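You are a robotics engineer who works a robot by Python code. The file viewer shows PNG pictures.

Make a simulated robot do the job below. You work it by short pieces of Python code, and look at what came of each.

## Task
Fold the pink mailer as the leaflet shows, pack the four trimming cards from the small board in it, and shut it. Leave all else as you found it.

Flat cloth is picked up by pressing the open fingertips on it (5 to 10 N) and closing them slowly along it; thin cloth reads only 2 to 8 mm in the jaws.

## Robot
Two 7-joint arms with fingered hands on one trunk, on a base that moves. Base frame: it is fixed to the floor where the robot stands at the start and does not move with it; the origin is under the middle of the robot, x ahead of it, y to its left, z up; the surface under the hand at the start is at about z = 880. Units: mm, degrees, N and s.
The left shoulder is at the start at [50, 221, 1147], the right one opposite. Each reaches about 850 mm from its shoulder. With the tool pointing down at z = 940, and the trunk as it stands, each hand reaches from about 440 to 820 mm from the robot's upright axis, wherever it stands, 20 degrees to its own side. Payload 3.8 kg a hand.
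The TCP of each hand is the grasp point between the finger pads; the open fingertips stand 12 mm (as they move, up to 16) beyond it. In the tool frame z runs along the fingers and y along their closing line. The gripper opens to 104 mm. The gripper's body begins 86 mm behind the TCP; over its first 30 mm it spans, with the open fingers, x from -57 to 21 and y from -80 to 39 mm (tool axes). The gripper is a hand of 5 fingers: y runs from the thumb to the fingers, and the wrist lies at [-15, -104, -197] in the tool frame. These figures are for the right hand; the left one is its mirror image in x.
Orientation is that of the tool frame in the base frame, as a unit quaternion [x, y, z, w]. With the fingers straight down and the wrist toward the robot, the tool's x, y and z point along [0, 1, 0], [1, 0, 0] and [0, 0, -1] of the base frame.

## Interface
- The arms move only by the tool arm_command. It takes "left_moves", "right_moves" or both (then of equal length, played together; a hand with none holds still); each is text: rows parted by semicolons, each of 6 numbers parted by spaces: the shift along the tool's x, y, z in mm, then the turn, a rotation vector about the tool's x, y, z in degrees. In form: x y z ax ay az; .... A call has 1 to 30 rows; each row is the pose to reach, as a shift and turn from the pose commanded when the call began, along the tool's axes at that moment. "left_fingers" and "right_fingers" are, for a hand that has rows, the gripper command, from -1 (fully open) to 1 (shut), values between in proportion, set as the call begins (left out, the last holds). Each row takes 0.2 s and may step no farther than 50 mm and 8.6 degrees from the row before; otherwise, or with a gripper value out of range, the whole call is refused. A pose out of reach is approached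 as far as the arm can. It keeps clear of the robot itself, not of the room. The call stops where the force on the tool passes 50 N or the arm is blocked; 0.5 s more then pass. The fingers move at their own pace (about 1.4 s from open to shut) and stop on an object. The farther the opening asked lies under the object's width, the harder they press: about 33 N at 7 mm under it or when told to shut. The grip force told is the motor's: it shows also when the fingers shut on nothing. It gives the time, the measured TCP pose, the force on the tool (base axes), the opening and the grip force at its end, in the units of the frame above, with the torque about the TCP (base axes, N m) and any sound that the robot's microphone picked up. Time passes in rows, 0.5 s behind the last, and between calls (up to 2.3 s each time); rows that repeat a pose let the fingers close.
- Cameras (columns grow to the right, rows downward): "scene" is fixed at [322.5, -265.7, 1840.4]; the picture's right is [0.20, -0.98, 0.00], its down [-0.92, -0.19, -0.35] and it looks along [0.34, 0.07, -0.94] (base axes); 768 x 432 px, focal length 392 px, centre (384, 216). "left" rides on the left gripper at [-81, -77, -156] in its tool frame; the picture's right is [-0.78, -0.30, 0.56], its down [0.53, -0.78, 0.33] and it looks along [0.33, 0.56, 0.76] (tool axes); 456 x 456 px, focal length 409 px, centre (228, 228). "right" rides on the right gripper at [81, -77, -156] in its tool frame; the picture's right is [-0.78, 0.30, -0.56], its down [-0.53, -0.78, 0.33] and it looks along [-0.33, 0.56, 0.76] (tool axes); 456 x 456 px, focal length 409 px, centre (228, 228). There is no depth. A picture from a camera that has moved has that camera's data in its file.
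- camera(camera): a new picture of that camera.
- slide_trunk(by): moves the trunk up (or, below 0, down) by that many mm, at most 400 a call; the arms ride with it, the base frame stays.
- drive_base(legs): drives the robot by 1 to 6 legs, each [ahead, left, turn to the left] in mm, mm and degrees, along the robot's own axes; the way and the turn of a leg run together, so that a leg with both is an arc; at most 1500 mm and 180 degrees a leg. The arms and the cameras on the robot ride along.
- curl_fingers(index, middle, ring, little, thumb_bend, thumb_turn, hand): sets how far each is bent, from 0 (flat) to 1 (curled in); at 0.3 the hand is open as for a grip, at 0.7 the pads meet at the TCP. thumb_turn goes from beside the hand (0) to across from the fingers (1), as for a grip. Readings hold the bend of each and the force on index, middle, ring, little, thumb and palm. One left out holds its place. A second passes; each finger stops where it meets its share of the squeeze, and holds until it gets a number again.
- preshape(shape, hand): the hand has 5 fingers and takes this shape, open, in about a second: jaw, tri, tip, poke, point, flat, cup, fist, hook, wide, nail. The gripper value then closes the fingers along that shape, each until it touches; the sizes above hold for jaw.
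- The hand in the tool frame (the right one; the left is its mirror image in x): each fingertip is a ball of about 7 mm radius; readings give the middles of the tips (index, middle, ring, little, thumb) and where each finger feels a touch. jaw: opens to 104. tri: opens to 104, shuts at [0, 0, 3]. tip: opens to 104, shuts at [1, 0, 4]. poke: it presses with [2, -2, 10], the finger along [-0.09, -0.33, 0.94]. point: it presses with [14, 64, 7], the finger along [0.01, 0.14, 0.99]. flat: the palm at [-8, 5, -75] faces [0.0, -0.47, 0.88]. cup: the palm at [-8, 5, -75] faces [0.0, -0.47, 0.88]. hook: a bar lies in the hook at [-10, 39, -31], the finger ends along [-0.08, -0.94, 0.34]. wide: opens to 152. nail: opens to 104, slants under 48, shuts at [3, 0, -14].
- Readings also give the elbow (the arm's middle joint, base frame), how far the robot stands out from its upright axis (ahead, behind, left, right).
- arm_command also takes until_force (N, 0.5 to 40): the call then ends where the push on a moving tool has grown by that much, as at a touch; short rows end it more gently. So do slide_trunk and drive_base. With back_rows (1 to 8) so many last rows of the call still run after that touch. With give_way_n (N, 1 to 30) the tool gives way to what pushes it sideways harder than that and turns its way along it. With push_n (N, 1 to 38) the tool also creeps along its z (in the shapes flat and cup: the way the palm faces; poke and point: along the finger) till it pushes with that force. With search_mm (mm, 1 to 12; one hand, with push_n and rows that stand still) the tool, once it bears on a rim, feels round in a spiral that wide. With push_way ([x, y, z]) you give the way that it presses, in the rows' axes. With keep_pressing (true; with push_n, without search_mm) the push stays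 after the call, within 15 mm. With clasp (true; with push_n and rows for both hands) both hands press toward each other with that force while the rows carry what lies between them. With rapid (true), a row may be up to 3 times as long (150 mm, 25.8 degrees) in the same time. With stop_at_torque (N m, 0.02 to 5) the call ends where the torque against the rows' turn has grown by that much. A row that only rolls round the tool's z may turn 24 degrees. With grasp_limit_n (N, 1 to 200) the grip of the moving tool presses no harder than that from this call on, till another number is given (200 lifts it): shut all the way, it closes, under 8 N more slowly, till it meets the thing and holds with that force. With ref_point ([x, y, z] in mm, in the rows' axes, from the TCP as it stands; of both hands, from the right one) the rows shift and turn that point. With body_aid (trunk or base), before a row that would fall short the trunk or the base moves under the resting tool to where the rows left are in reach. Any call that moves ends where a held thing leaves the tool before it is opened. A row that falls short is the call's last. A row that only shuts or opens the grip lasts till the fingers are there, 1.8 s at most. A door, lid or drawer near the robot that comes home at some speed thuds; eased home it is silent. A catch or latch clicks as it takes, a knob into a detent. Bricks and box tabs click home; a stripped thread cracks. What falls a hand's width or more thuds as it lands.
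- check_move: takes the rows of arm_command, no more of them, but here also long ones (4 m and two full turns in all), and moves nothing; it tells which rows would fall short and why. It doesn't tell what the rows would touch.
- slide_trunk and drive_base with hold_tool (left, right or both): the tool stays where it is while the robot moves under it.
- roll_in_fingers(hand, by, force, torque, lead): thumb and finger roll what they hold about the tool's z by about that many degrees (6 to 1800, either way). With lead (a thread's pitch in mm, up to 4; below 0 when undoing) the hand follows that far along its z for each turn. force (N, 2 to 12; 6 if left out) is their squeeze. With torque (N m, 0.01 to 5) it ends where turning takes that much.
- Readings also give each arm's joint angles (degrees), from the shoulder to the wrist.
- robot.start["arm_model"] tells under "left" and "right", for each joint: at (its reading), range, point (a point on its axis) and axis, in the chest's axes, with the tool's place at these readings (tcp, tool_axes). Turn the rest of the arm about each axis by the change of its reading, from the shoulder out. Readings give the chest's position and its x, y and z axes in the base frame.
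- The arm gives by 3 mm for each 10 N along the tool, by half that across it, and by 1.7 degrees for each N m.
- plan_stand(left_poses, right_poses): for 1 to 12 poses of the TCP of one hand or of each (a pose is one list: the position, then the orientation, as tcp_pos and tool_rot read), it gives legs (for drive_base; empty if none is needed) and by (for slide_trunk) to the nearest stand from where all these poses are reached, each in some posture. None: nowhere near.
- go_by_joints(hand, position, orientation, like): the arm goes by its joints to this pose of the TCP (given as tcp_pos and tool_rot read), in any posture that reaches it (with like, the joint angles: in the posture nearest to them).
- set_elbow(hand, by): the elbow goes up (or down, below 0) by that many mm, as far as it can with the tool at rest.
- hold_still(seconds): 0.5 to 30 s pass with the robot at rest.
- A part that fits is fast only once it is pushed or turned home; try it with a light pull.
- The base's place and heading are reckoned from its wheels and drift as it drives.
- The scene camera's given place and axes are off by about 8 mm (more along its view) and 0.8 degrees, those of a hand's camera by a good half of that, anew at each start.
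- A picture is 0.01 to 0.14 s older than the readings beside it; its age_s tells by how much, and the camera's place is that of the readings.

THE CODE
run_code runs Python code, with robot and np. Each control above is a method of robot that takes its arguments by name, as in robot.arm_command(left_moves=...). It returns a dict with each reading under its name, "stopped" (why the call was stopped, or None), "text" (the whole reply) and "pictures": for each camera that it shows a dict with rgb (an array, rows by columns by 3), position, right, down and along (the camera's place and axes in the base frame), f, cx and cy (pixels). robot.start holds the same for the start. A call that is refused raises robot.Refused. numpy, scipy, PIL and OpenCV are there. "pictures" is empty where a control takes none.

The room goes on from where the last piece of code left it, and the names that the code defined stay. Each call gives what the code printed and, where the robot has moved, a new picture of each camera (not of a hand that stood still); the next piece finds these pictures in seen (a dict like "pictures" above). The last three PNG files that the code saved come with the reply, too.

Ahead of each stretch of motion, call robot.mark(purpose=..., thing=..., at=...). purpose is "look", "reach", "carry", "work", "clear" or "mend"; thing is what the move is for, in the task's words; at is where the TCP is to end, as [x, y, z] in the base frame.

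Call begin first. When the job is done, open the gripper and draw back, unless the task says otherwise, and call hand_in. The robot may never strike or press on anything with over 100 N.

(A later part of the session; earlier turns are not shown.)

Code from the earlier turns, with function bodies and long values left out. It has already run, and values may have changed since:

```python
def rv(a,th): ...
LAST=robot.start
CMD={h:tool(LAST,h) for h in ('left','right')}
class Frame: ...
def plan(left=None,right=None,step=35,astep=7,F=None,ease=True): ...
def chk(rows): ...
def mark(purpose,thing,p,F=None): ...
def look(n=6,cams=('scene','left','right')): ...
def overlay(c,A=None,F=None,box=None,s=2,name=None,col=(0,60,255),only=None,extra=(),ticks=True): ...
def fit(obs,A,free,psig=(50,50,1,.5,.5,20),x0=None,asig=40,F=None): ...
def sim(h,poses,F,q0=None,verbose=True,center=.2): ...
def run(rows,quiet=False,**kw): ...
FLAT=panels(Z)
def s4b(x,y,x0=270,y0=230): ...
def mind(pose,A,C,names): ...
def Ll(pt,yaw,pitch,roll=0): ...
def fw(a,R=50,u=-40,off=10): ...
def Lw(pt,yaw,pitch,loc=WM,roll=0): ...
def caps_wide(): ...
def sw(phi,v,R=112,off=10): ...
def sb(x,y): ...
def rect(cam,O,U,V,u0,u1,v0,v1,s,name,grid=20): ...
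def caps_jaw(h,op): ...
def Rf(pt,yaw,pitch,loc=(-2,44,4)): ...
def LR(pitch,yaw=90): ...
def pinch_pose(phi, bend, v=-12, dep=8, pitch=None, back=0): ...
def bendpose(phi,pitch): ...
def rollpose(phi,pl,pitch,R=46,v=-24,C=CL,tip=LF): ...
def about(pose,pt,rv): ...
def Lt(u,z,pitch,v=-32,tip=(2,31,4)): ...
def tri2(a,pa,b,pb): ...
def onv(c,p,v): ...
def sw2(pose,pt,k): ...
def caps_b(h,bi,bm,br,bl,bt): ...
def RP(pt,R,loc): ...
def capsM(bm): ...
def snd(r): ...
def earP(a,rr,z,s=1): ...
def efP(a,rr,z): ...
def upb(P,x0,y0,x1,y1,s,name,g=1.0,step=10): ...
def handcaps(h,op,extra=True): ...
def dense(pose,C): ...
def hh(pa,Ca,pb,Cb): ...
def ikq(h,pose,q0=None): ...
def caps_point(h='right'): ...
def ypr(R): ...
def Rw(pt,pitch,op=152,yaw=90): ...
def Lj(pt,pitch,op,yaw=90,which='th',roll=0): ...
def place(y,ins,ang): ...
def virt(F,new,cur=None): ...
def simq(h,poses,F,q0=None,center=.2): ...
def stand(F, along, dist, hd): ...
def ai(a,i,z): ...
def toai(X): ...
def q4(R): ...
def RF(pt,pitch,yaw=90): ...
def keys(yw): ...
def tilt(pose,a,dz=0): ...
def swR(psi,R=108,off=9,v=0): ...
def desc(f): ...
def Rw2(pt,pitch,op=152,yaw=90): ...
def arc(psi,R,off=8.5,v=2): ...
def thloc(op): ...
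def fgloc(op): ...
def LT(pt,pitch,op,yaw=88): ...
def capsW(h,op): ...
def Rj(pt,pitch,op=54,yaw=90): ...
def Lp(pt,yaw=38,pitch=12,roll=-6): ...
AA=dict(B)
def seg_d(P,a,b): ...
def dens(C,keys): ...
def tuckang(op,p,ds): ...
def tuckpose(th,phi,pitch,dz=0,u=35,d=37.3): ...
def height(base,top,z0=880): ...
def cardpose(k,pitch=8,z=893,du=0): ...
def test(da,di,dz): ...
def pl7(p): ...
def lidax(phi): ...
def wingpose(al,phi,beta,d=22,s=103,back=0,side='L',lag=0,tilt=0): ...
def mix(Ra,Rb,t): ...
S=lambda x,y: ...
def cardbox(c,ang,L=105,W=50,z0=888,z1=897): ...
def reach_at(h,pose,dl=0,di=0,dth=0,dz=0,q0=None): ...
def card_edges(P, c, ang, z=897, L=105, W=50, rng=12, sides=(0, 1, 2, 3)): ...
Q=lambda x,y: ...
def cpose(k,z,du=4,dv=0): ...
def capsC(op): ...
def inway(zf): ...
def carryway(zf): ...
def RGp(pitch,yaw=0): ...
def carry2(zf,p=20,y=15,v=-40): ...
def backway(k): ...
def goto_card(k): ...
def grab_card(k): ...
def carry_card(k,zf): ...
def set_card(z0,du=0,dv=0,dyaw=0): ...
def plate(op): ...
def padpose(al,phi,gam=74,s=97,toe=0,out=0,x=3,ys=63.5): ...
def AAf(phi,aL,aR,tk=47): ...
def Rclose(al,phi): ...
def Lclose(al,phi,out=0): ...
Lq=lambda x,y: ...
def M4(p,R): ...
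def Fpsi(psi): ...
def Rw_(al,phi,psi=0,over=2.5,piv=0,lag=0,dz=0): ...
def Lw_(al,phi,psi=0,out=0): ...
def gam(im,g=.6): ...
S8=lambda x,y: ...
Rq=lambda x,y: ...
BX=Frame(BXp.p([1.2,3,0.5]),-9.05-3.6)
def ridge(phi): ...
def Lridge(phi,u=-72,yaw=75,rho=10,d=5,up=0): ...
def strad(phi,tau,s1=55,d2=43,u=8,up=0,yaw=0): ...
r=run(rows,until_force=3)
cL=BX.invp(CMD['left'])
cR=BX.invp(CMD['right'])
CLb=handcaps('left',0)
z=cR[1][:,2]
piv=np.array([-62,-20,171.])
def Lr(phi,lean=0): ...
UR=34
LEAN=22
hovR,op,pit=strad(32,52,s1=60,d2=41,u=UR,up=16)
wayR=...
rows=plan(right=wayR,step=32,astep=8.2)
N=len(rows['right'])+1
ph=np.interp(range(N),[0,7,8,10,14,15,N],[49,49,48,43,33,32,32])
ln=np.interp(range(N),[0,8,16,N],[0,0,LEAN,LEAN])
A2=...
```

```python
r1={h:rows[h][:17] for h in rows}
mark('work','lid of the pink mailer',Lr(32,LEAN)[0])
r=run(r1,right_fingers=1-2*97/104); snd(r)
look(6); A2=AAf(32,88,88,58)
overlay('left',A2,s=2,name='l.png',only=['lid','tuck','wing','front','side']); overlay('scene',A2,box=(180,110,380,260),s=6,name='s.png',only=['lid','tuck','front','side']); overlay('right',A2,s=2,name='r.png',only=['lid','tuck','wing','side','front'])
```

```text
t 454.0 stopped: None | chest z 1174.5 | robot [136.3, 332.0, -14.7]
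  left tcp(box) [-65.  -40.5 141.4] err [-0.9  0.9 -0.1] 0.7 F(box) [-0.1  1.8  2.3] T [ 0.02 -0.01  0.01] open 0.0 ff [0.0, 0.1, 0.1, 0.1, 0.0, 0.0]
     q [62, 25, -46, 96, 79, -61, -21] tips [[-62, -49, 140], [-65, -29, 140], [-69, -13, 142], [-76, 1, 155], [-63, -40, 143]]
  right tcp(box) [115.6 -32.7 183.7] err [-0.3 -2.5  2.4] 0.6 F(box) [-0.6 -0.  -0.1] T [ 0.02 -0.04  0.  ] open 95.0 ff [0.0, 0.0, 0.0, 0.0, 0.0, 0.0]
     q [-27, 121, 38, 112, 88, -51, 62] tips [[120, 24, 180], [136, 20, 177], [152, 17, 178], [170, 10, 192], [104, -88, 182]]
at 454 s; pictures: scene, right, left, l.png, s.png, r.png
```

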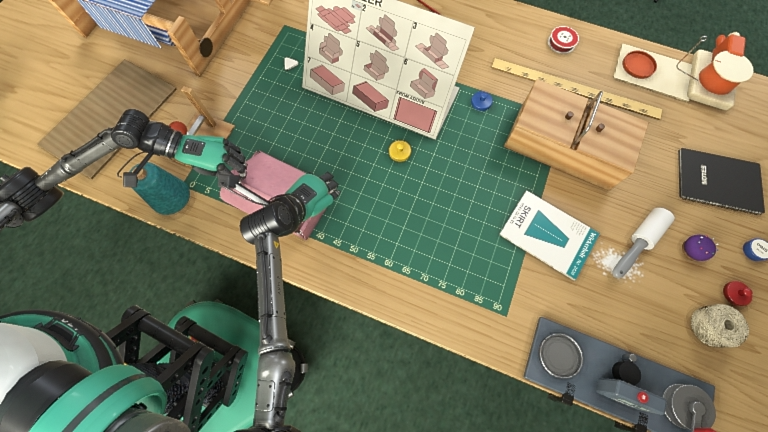

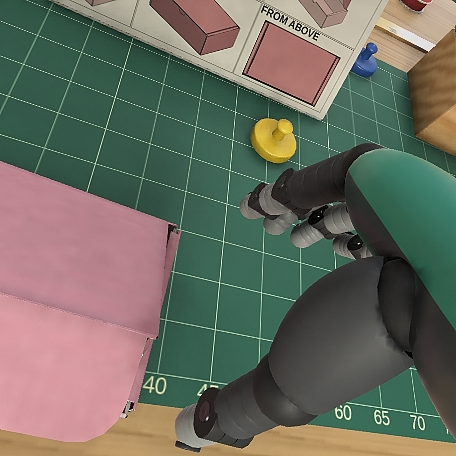

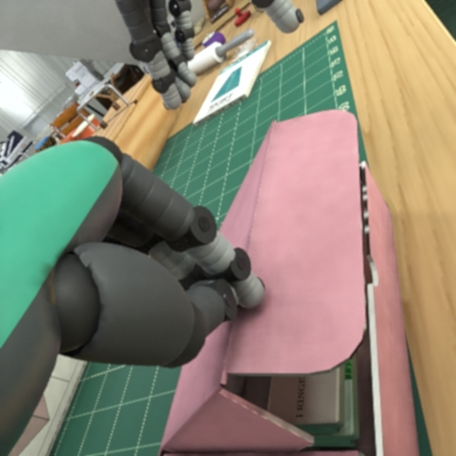

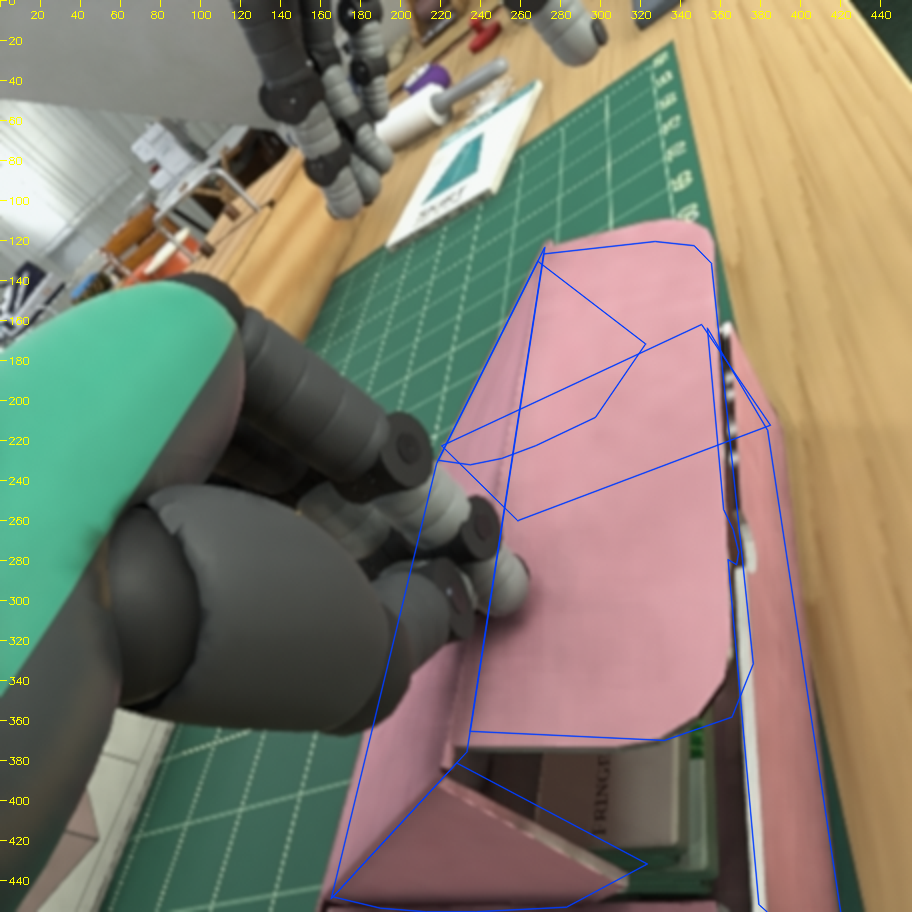

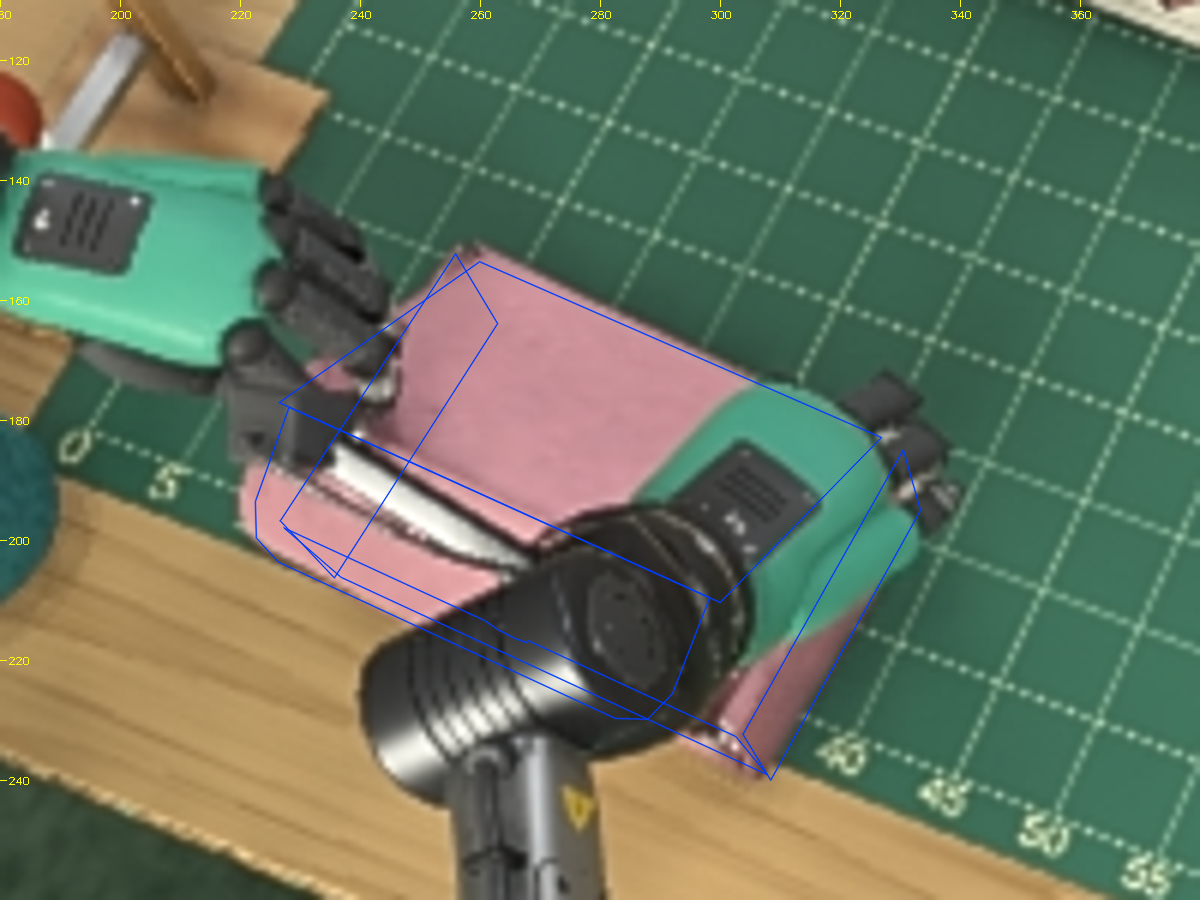

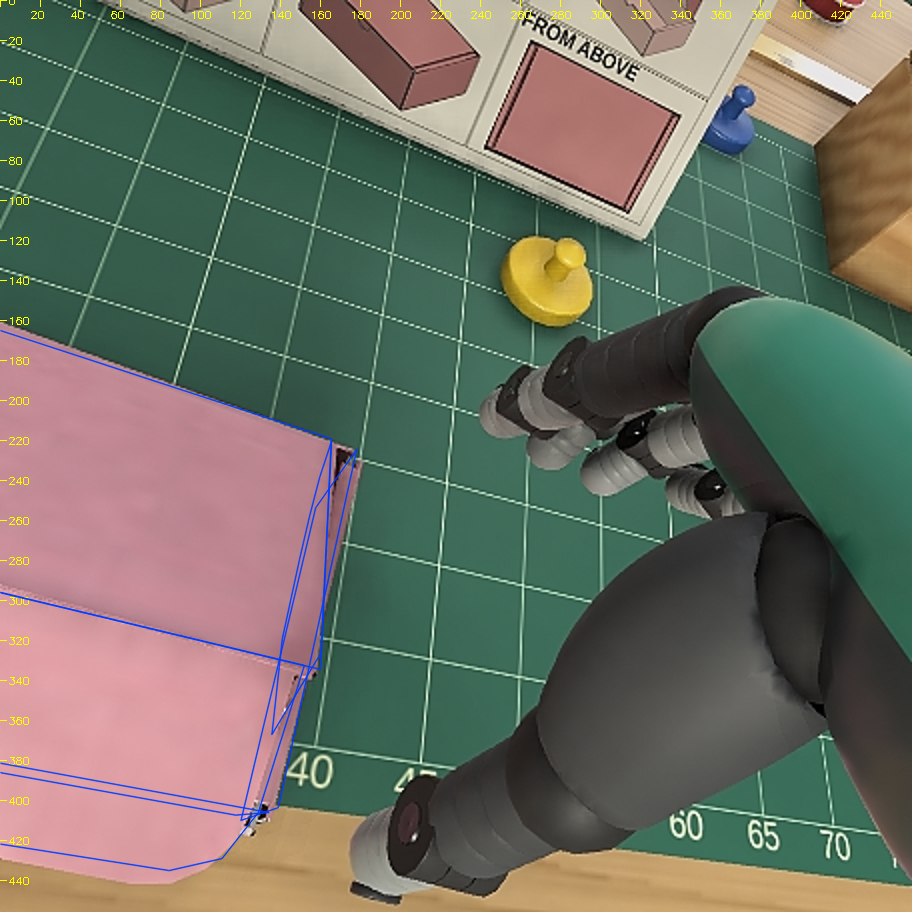

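```python
look(8)
overlay('left',None,box=(150,90,456,456),s=3,name='l.png'); overlay('right',None,box=(0,150,220,456),s=4,name='r.png')
```

```text
at 454 s; pictures: l.png, r.png
```

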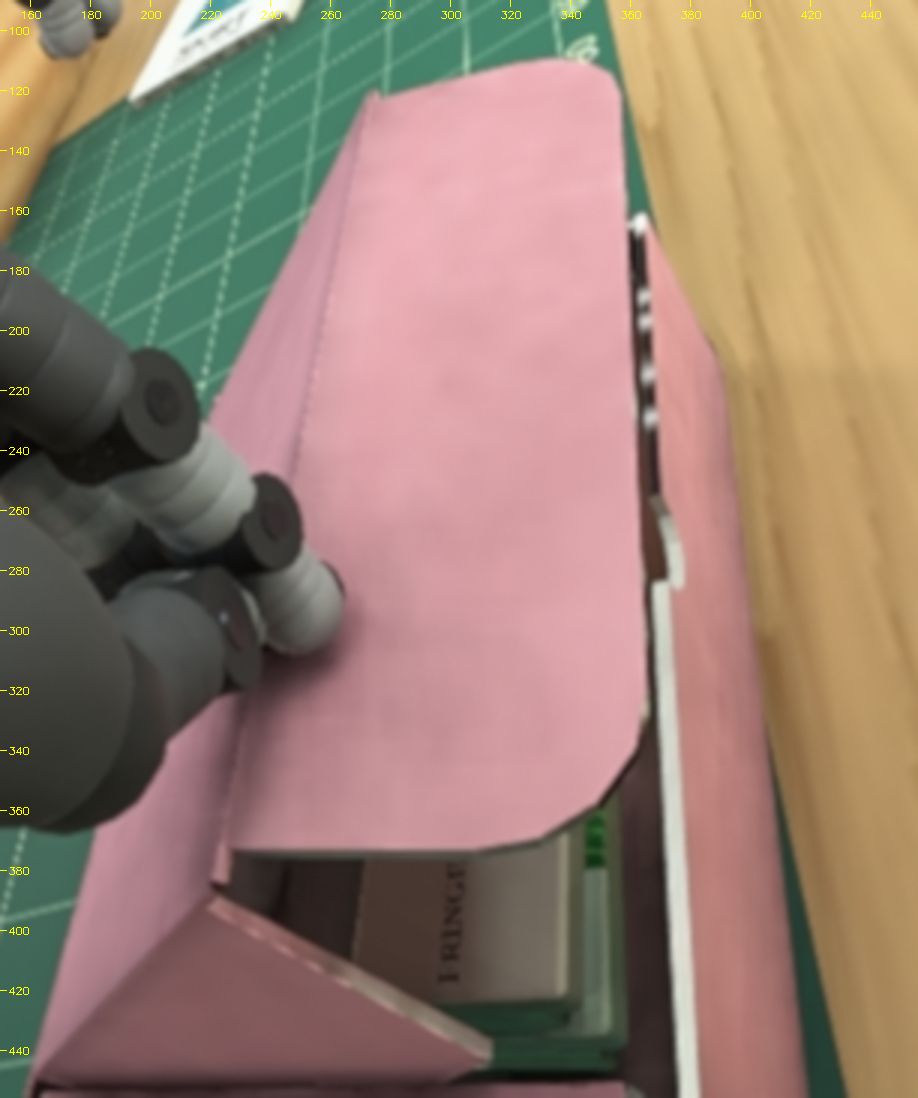

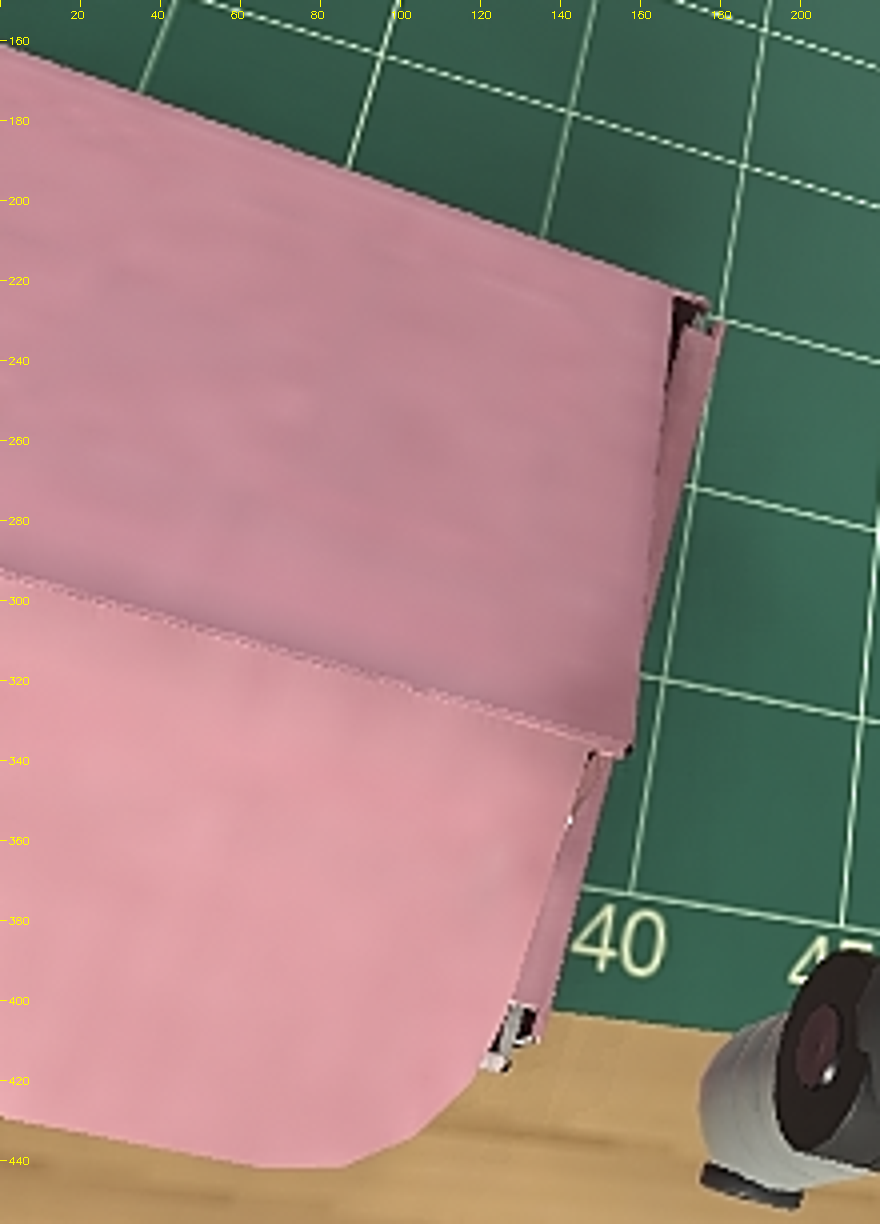

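```python
Lq=lambda x,y:(150+x/3,90+y/3); Rq=lambda x,y:(x/4,150+y/4)
obs=[('left',Lq(374,93),'lid',(97,260.5,-3)),('left',Lq(224,884),'lid',(-97,260.5,-1.5)),('left',Lq(231,850),'tuck',(-92.5,260.5,-3)),('left',Lq(640,218),'front',(105.5,-130,-1.5)),('left',Lq(660,584),'front',(-10,-130,-1.5)),('left',Lq(688,1090),'front',(-105.5,-130,-1.5),(105.5,-130,-1.5)),
('left',Lq(720,362),'front',(105.5,-67,-3)),('left',Lq(808,1090),'front',(-105.5,-67,-3),(105.5,-67,-3)),('left',Lq(626,150),'tuck',(-75,318,-3),(75,318,-3)),('left',Lq(646,690),'tuck',(-75,318,-3),(75,318,-3)),('left',Lq(490,1050),'wingL',(-151.5,236,-1.5)),('left',Lq(34,1082),'wingL',(-97,133,-1.5)),
('right',Rq(632,748),'lid',(97,260.5,-3)),('right',Rq(673,296),'lid',(97,130.5,-3)),('right',Rq(4,46),'lid',(-97,130.5,-3),(97,130.5,-3)),('right',Rq(4,574),'lid',(-97,260.5,-3),(97,260.5,-3)),('right',Rq(4,1118),'tuck',(-75,318,-3),(75,318,-3)),('right',Rq(250,1166),'tuck',(-75,318,-3),(75,318,-3)),('right',Rq(502,1064),'front',(105.5,-130,-1.5)),('right',Rq(722,326),'sideR',(172,67,-3)),('right',Rq(540,1042),'sideR',(172,-67,-3))]
G,B=fit(obs,AAf(32,88,88,54),['front','back','lid','wingL','tuck'],psig=(50,50,3,1,1,30),asig=15)
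print('phi',180-B['back']-B['lid'])
overlay('left',B,G,s=2,name='l.png'); overlay('right',B,G,s=2,name='r.png')
```

```text
pose [-0.7 -0.3 -0.   0.  -0.4 -2.4] {'front': '85.6±0.7', 'back': '86.8±0.8', 'lid': '61.4±1.0', 'wingL': '89.8±0.6', 'tuck': '56.8±1.9'} res [-1.9  0.7 -1.7  0.2 -0.6 -0.8 -0.4  0.1 -0.5 -0.2  0.6  2.2  3.3 -0.5 -1.5 -3.2  2.5  0.1  1.  -1.6 -2.6 -0.7  0.1 -2.9  1.2  0.4 -0.  -0.1 -0.3
  1.6  1.7  1.   1.4 -1.2]
phi 31.825289790867075
at 454 s; pictures: l.png, r.png
```

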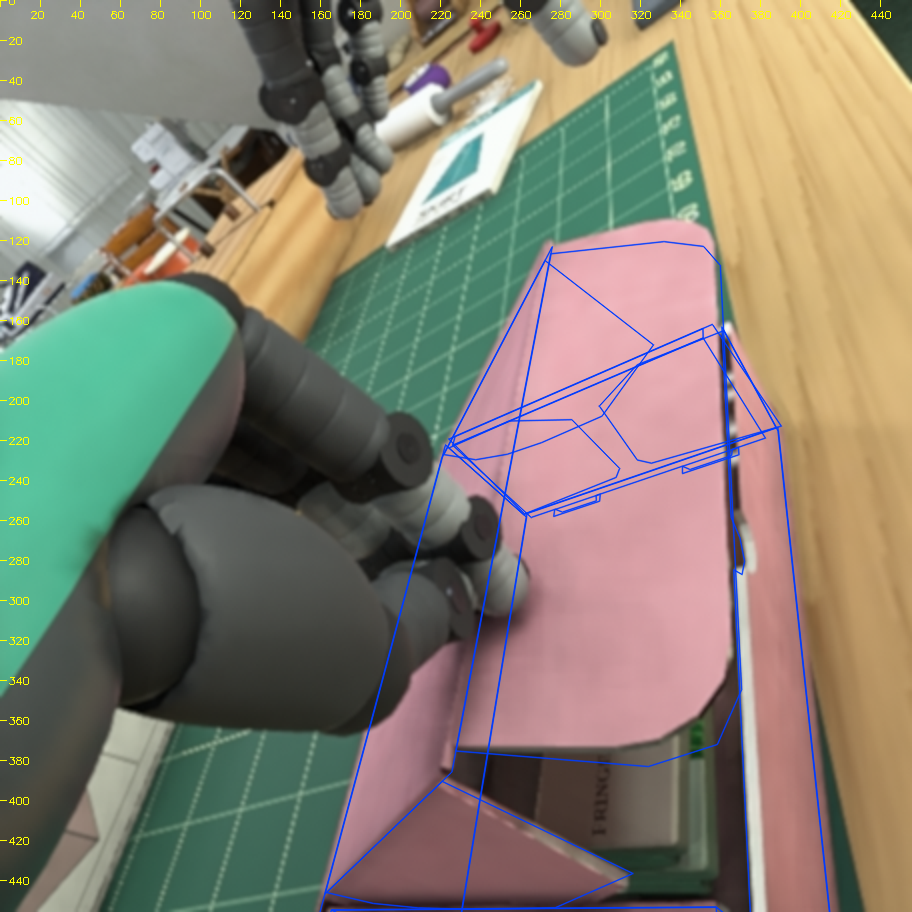

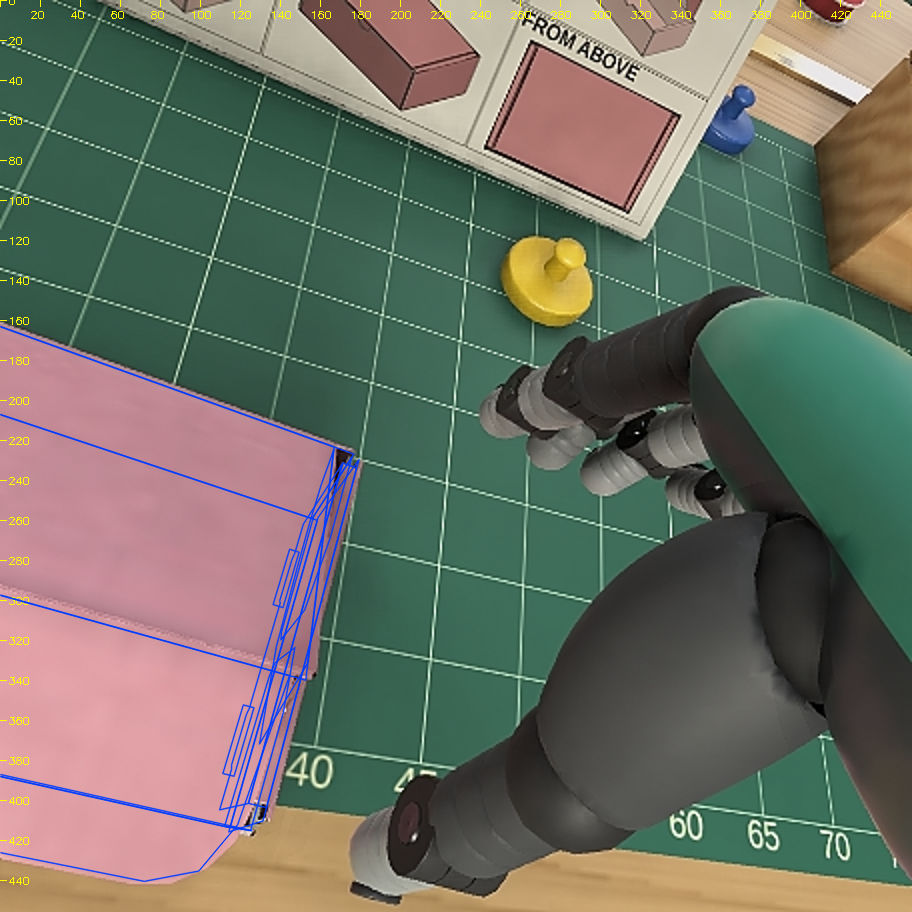

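```python
BX=Frame(BX.p([-0.7,-0.3,0]),-9.05-3.6-2.3); AA.update(front=86,back=87); HG=np.array([0,70.3,63.4])
from scipy.optimize import brentq
def strad_op(phi,tau,op,s1=None,d2=None,u=None,up=0):
    u=UR if u is None else u
    if s1 is not None: d2=brentq(lambda d:strad(phi,tau,s1,d)[1]-op,5,70)
    else: s1=brentq(lambda s:strad(phi,tau,s,d2)[1]-op,10,110)
    p,o,pit=strad(phi,tau,s1,d2,u=u,up=up); return p,s1,d2,pit
UR=30
for ph_,ta,op,kw in [(32,50,95,dict(s1=59)),(31.5,58,95,dict(s1=59)),(31,67,95,dict(s1=59)),(31,88,84,dict(s1=59)),(30,106,72,dict(s1=59)),(26,106,72,dict(d2=40)),(22,105,72,dict(d2=35)),(18,103,72,dict(d2=28))]:
    p,s1,d2,pit=strad_op(ph_,ta,op,**kw); th=p[0]+p[1]@[0,-(7+op/2),3]
    print(ph_,ta,op,'s1 %.0f d2 %.0f pit %.0f'%(s1,d2,pit),p[0].round(),'thumb',th.round(),mind(p,AAf(ph_,88,88,ta),handcaps('right',op),['front'])[0],hh(BX.invp(CMD['left']),CLb,p,handcaps('right',op)))
way=[(np.array([65,-30,165.]),mix(BX.invp(CMD['right'])[1],strad_op(32,50,95,s1=59)[0][1],.8)),strad_op(32,50,95,s1=59,up=12)[0],strad_op(32,50,95,s1=59,up=2)[0]]
rows=plan(right=way,step=28,astep=7); rows['right']+=[BX.w(strad_op(a,b,95,s1=59)[0]) for a,b in [(31.5,54),(31.2,60),(31,67)]]
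allrows={'right':rows['right']+[BX.w(strad_op(a,b,o,**kw)[0]) for a,b,o,kw in [(31,78,89,dict(s1=59)),(31,88,84,dict(s1=59)),(30,106,72,dict(s1=59)),(26,106,72,dict(d2=40)),(22,105,72,dict(d2=35)),(18,103,72,dict(d2=28))]]}
chk(allrows); sim('right',[BX.invp(p) for p in allrows['right'][2::2]],BX)
```

```text
32 50 95 s1 59 d2 39 pit -14 [ 30. -26. 120.] thumb [ 30. -80. 130.] 61.0 (18, 'b1', 'cam')
31.5 58 95 s1 59 d2 41 pit -10 [ 30. -28. 116.] thumb [ 30. -82. 122.] 53.0 (16, 'b1', 'cam')
31 67 95 s1 59 d2 45 pit -5 [ 30. -29. 111.] thumb [ 30. -84. 112.] 43.0 (18, 'b1', 'cam')
31 88 84 s1 59 d2 43 pit 2 [ 30. -24. 104.] thumb [ 30. -73. 100.] 30.0 (23, 'b1', 'cam')
30 106 72 s1 59 d2 39 pit 6 [ 30. -19. 101.] thumb [ 30. -61.  94.] 25.0 (25, 'b1', 'cam')
26 106 72 s1 59 d2 40 pit 11 [ 30. -22.  94.] thumb [ 30. -63.  83.] 15.0 (31, 'i', 'p')
22 105 72 s1 58 d2 35 pit 11 [ 30. -23.  90.] thumb [ 30. -65.  79.] 11.0 (30, 'i', 'p')
18 103 72 s1 57 d2 28 pit 9 [ 30. -24.  87.] thumb [ 30. -66.  77.] 8.0 (31, 'i', 'p')
15 rows: every row is in reach
  e0 m13 [-38, 134, 48, 102, 99, -60, 52] reach 437 elbow [ 289. -352.  430.]
  e0 m6 [-47, 141, 53, 98, 98, -61, 54] reach 451 elbow [ 262. -319.  418.]
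  e0 m7 [-47, 140, 52, 101, 93, -58, 58] reach 439 elbow [ 265. -319.  415.]
  e0 m9 [-45, 138, 49, 109, 82, -54, 67] reach 411 elbow [ 275. -329.  417.]
  e0 m10 [-44, 137, 46, 113, 70, -51, 77] reach 392 elbow [ 280. -333.  415.]
  e0 m12 [-45, 135, 44, 119, 51, -51, 92] reach 367 elbow [ 287. -335.  408.]
  e0 m12 [-46, 135, 43, 119, 52, -50, 91] reach 368 elbow [ 286. -333.  407.]
at 454 s; pictures: scene
```

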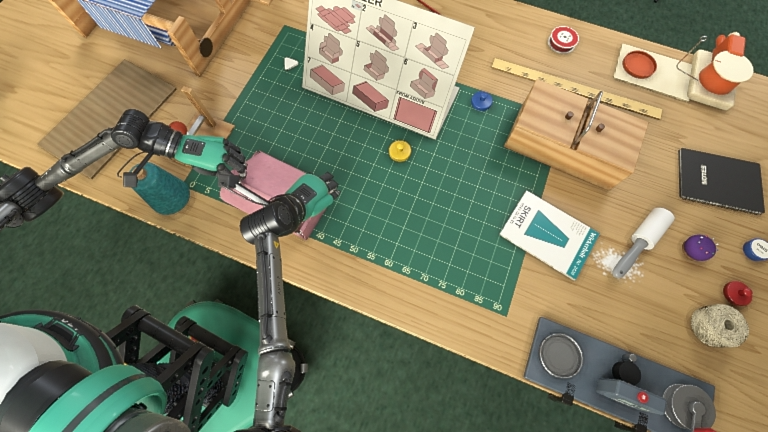

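```python
UR=35
way=[(np.array([68,-30,165.]),mix(BX.invp(CMD['right'])[1],strad_op(32,50,95,s1=59)[0][1],.8)),strad_op(32,50,95,s1=59,up=12)[0],strad_op(32,50,95,s1=59,up=2)[0]]
rows=plan(right=way,step=28,astep=7); rows['right']+=[BX.w(strad_op(a,b,95,s1=59)[0]) for a,b in [(31.5,54),(31.2,60),(31,67)]]
if chk(rows):
    mark('work','tuck flap of the pink mailer',BX.inv(rows['right'][-1][0]))
    r=run(rows); snd(r)
    look(6); A2=AAf(31,88,88,67)
    overlay('left',A2,s=2,name='l.png',only=['lid','tuck','wing','front']); overlay('right',A2,s=2,name='r.png',only=['lid','tuck','side','front'])
```

```text
9 rows: every row is in reach
t 456.3 stopped: None | chest z 1175.1 | robot [136.3, 332.0, -14.7]
   right_touch [None, None, None, None, [0.1, -52.4, 7.5]]
  left tcp(box) [-61.9 -43.2 140.4] err [-0.1  0.3 -1.1] 0.7 F(box) [-0.   1.2  0. ] T [-0.01  0.01 -0.02] open 0.0 ff [0.0, 0.0, 0.0, 0.0, 0.0, 0.0]
     q [62, 25, -47, 96, 79, -61, -21] tips [[-59, -52, 139], [-61, -31, 138], [-67, -16, 141], [-74, -2, 153], [-60, -43, 142]]
  right tcp(box) [ 35.5 -30.4 113.8] err [ 0.5 -1.3  3.3] 0.6 F(box) [0.1 0.1 1.8] T [-0.05  0.02 -0.02] open 95.0 ff [0.0, 0.0, 0.1, 0.1, 1.3, 0.0]
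     q [-43, 137, 47, 110, 82, -53, 68] tips [[29, 25, 105], [46, 25, 106], [62, 25, 109], [79, 24, 127], [35, -87, 116]]
at 456 s; pictures: scene, right, l.png, r.png
```

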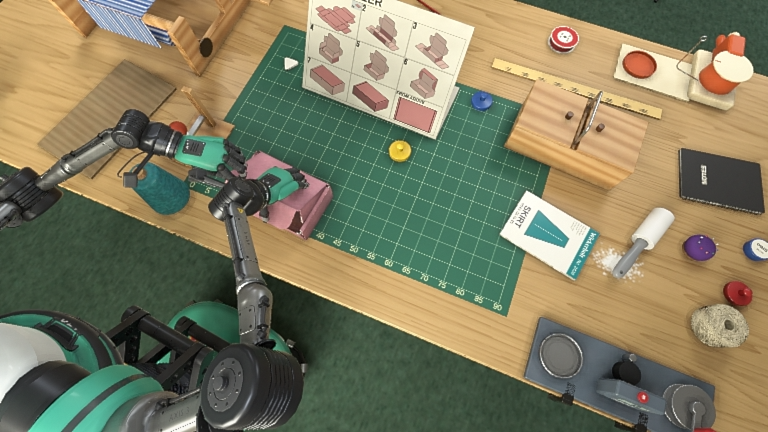

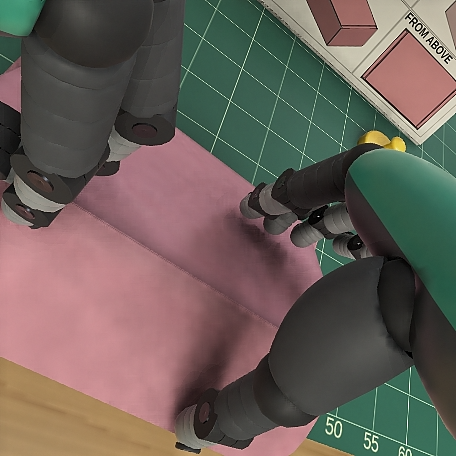

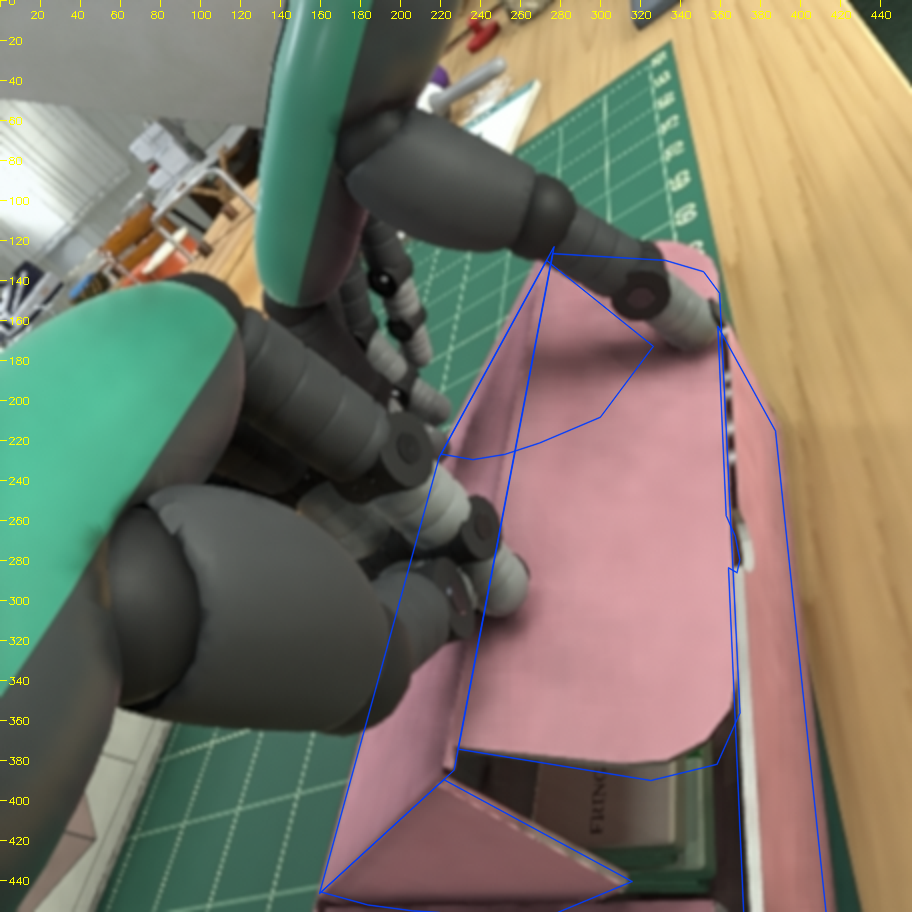

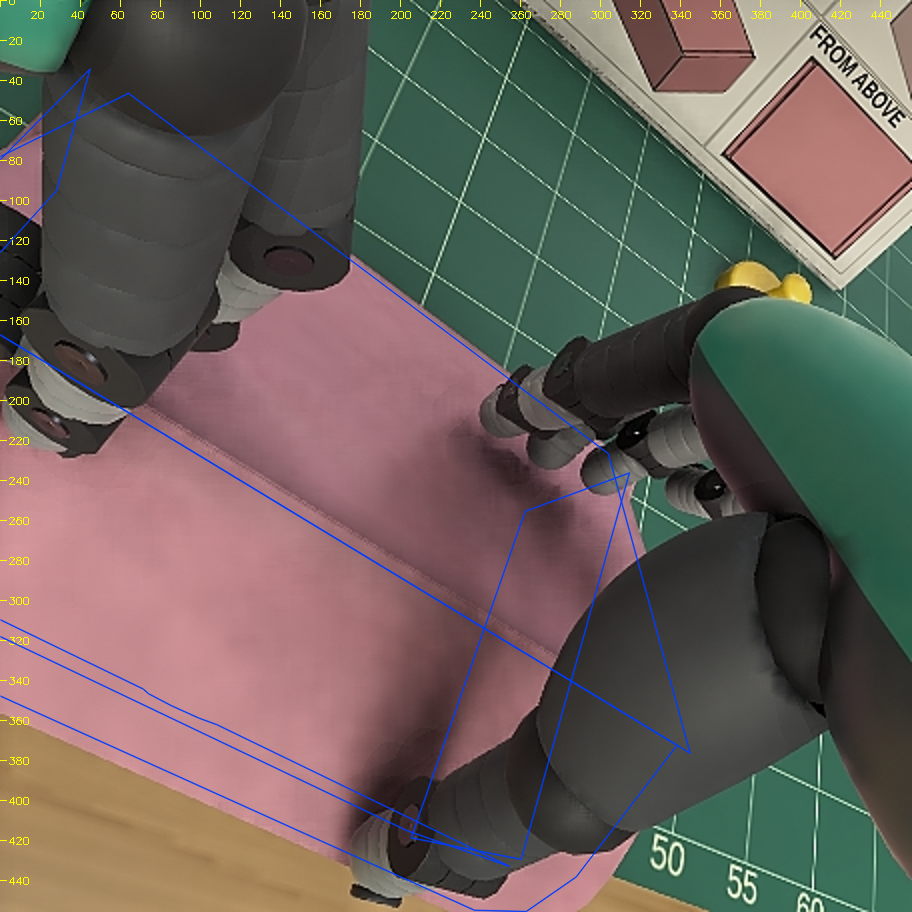

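```python
OFF=np.array([0,1.5,-3.])
def sr(*a,**k): p=strad_op(*a,**k)[0]; return BX.w((p[0]+OFF,p[1]))
rows={'right':[sr(31,78,85,s1=59),sr(31,88,83,s1=59)]}
r=run(rows,right_fingers=1-2*83/104); snd(r)
look(6); A2=AAf(31,88,88,88)
overlay('left',A2,s=2,name='l.png',only=['lid','tuck','wing','front']); overlay('right',A2,s=2,name='r.png',only=['lid','tuck','side','front'])
```

```text
t 457.3 stopped: None | chest z 1175.1 | robot [136.2, 332.0, -14.7]
   right_touch [[5.6, 46.5, 10.0], None, None, None, [-1.1, -45.8, 7.4]]
  left tcp(box) [-61.9 -43.7 140.9] err [-0.1 -0.2 -0.6] 0.7 F(box) [-0.1  0.3 -0.9] T [ 0.03 -0.    0.01] open 0.0 ff [0.0, 0.0, 0.0, 0.1, 0.1, 0.0]
     q [62, 25, -47, 96, 79, -61, -21] tips [[-59, -52, 139], [-61, -32, 139], [-67, -17, 142], [-74, -3, 154], [-60, -43, 142]]
  right tcp(box) [ 33.8 -25.3 104. ] err [-1.2 -3.2  1.8] 0.5 F(box) [-0.3 -2.   2.6] T [-0.01  0.02  0.03] open 90.6 ff [1.1, 0.1, 0.0, 0.0, 2.4, 0.0]
     q [-43, 137, 45, 113, 71, -50, 76] tips [[28, 25, 100], [45, 25, 101], [61, 23, 105], [76, 19, 118], [35, -76, 99]]
at 457 s; pictures: scene, right, l.png, r.png
```

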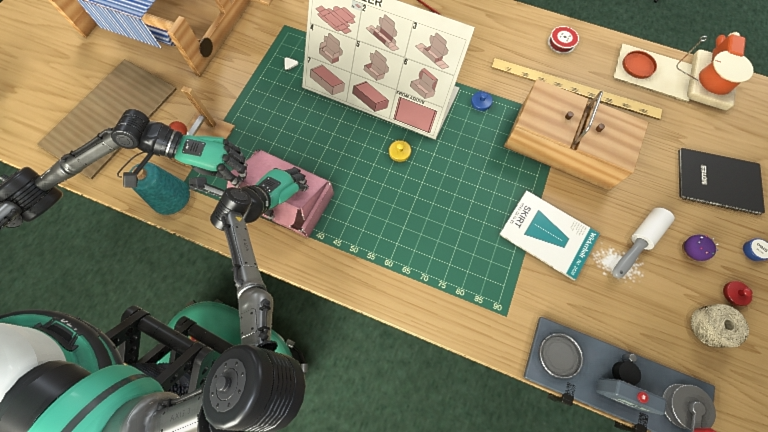

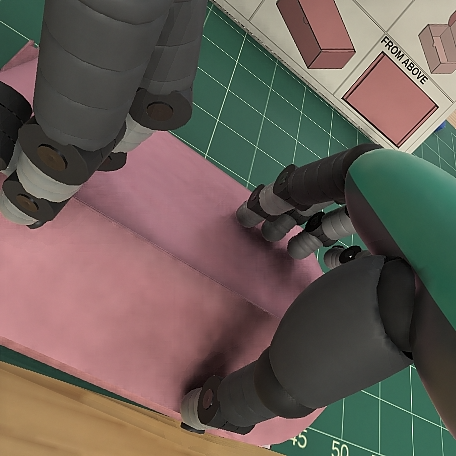

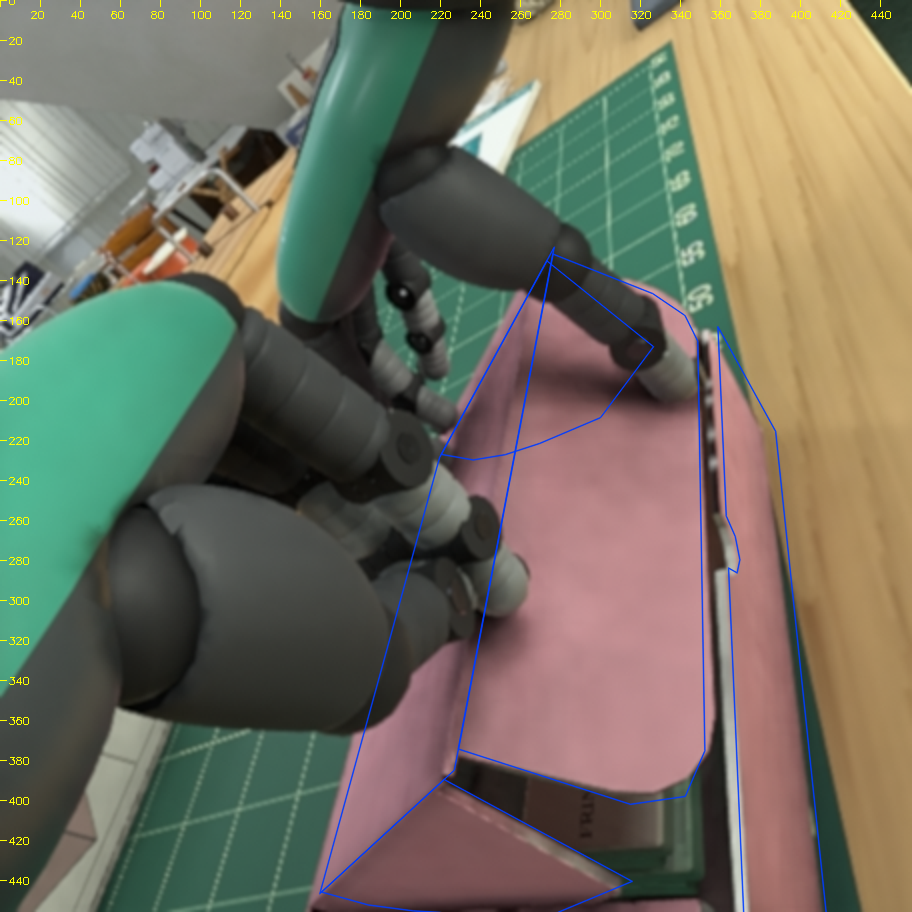

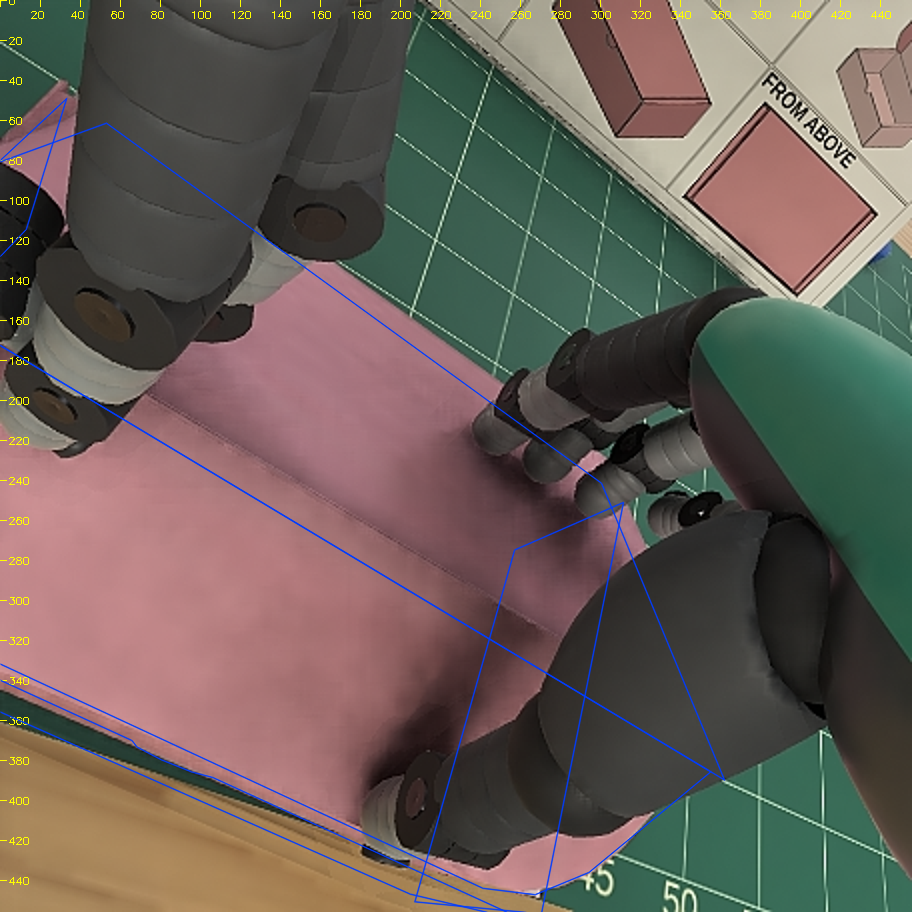

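```python
import inspect
look(6)
A=AAf(30,100,100,81)
print(AA)
overlay('left',A,s=2,name='l.png',only=['lid','tuck','front','base'])
overlay('right',A,s=2,name='r.png',only=['lid','tuck','front','base'])
overlay('scene',A,box=(230,60,430,220),s=5,name='s.png',only=['lid','tuck','front','base'])
print({k:np.round(v,1).tolist() for k,v in FLAT.items() if k in ('lid','tuck','front','wingL','wingR')})
```

```text
{'front': 86, 'back': 87, 'lid': 11.3, 'tuck': 49, 'efL': 92, 'efR': 90, 'ebL': 92, 'ebR': 90, 'sideL': 90, 'sideR': 90, 'topL': 88, 'topR': 90, 'innL': 92, 'innR': 90, 'wingL': 45, 'wingR': 4}
{'front': [[-105.5, -67.0, 0.0], [-105.5, -130.0, 0.0], [-10.0, -130.0, 0.0], [-7.0, -123.0, 0.0], [0.0, -120.0, 0.0], [7.0, -123.0, 0.0], [10.0, -130.0, 0.0], [105.5, -130.0, 0.0], [105.5, -67.0, 0.0]], 'lid': [[-97.0, 130.5, 0.0], [-97.0, 260.5, 0.0], [97.0, 260.5, 0.0], [97.0, 130.5, 0.0]], 'tuck': [[-92.5, 260.5, 0.0], [-92.5, 300.0, 0.0], [-87.0, 313.0, 0.0], [-75.0, 318.0, 0.0], [75.0, 318.0, 0.0], [87.0, 313.0, 0.0], [92.5, 300.0, 0.0], [92.5, 260.5, 0.0]], 'wingL': [[-97.0, 133.0, 0.0], [-112.0, 137.0, 0.0], [-124.0, 148.0, 0.0], [-135.0, 163.0, 0.0], [-151.5, 191.0, 0.0], [-151.5, 236.0, 0.0], [-97.0, 254.0, 0.0]], 'wingR': [[97.0, 133.0, 0.0], [112.0, 137.0, 0.0], [124.0, 148.0, 0.0], [135.0, 163.0, 0.0], [151.5, 191.0, 0.0], [151.5, 236.0, 0.0], [97.0, 254.0, 0.0]]}
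at 457 s; pictures: l.png, r.png, s.png
```

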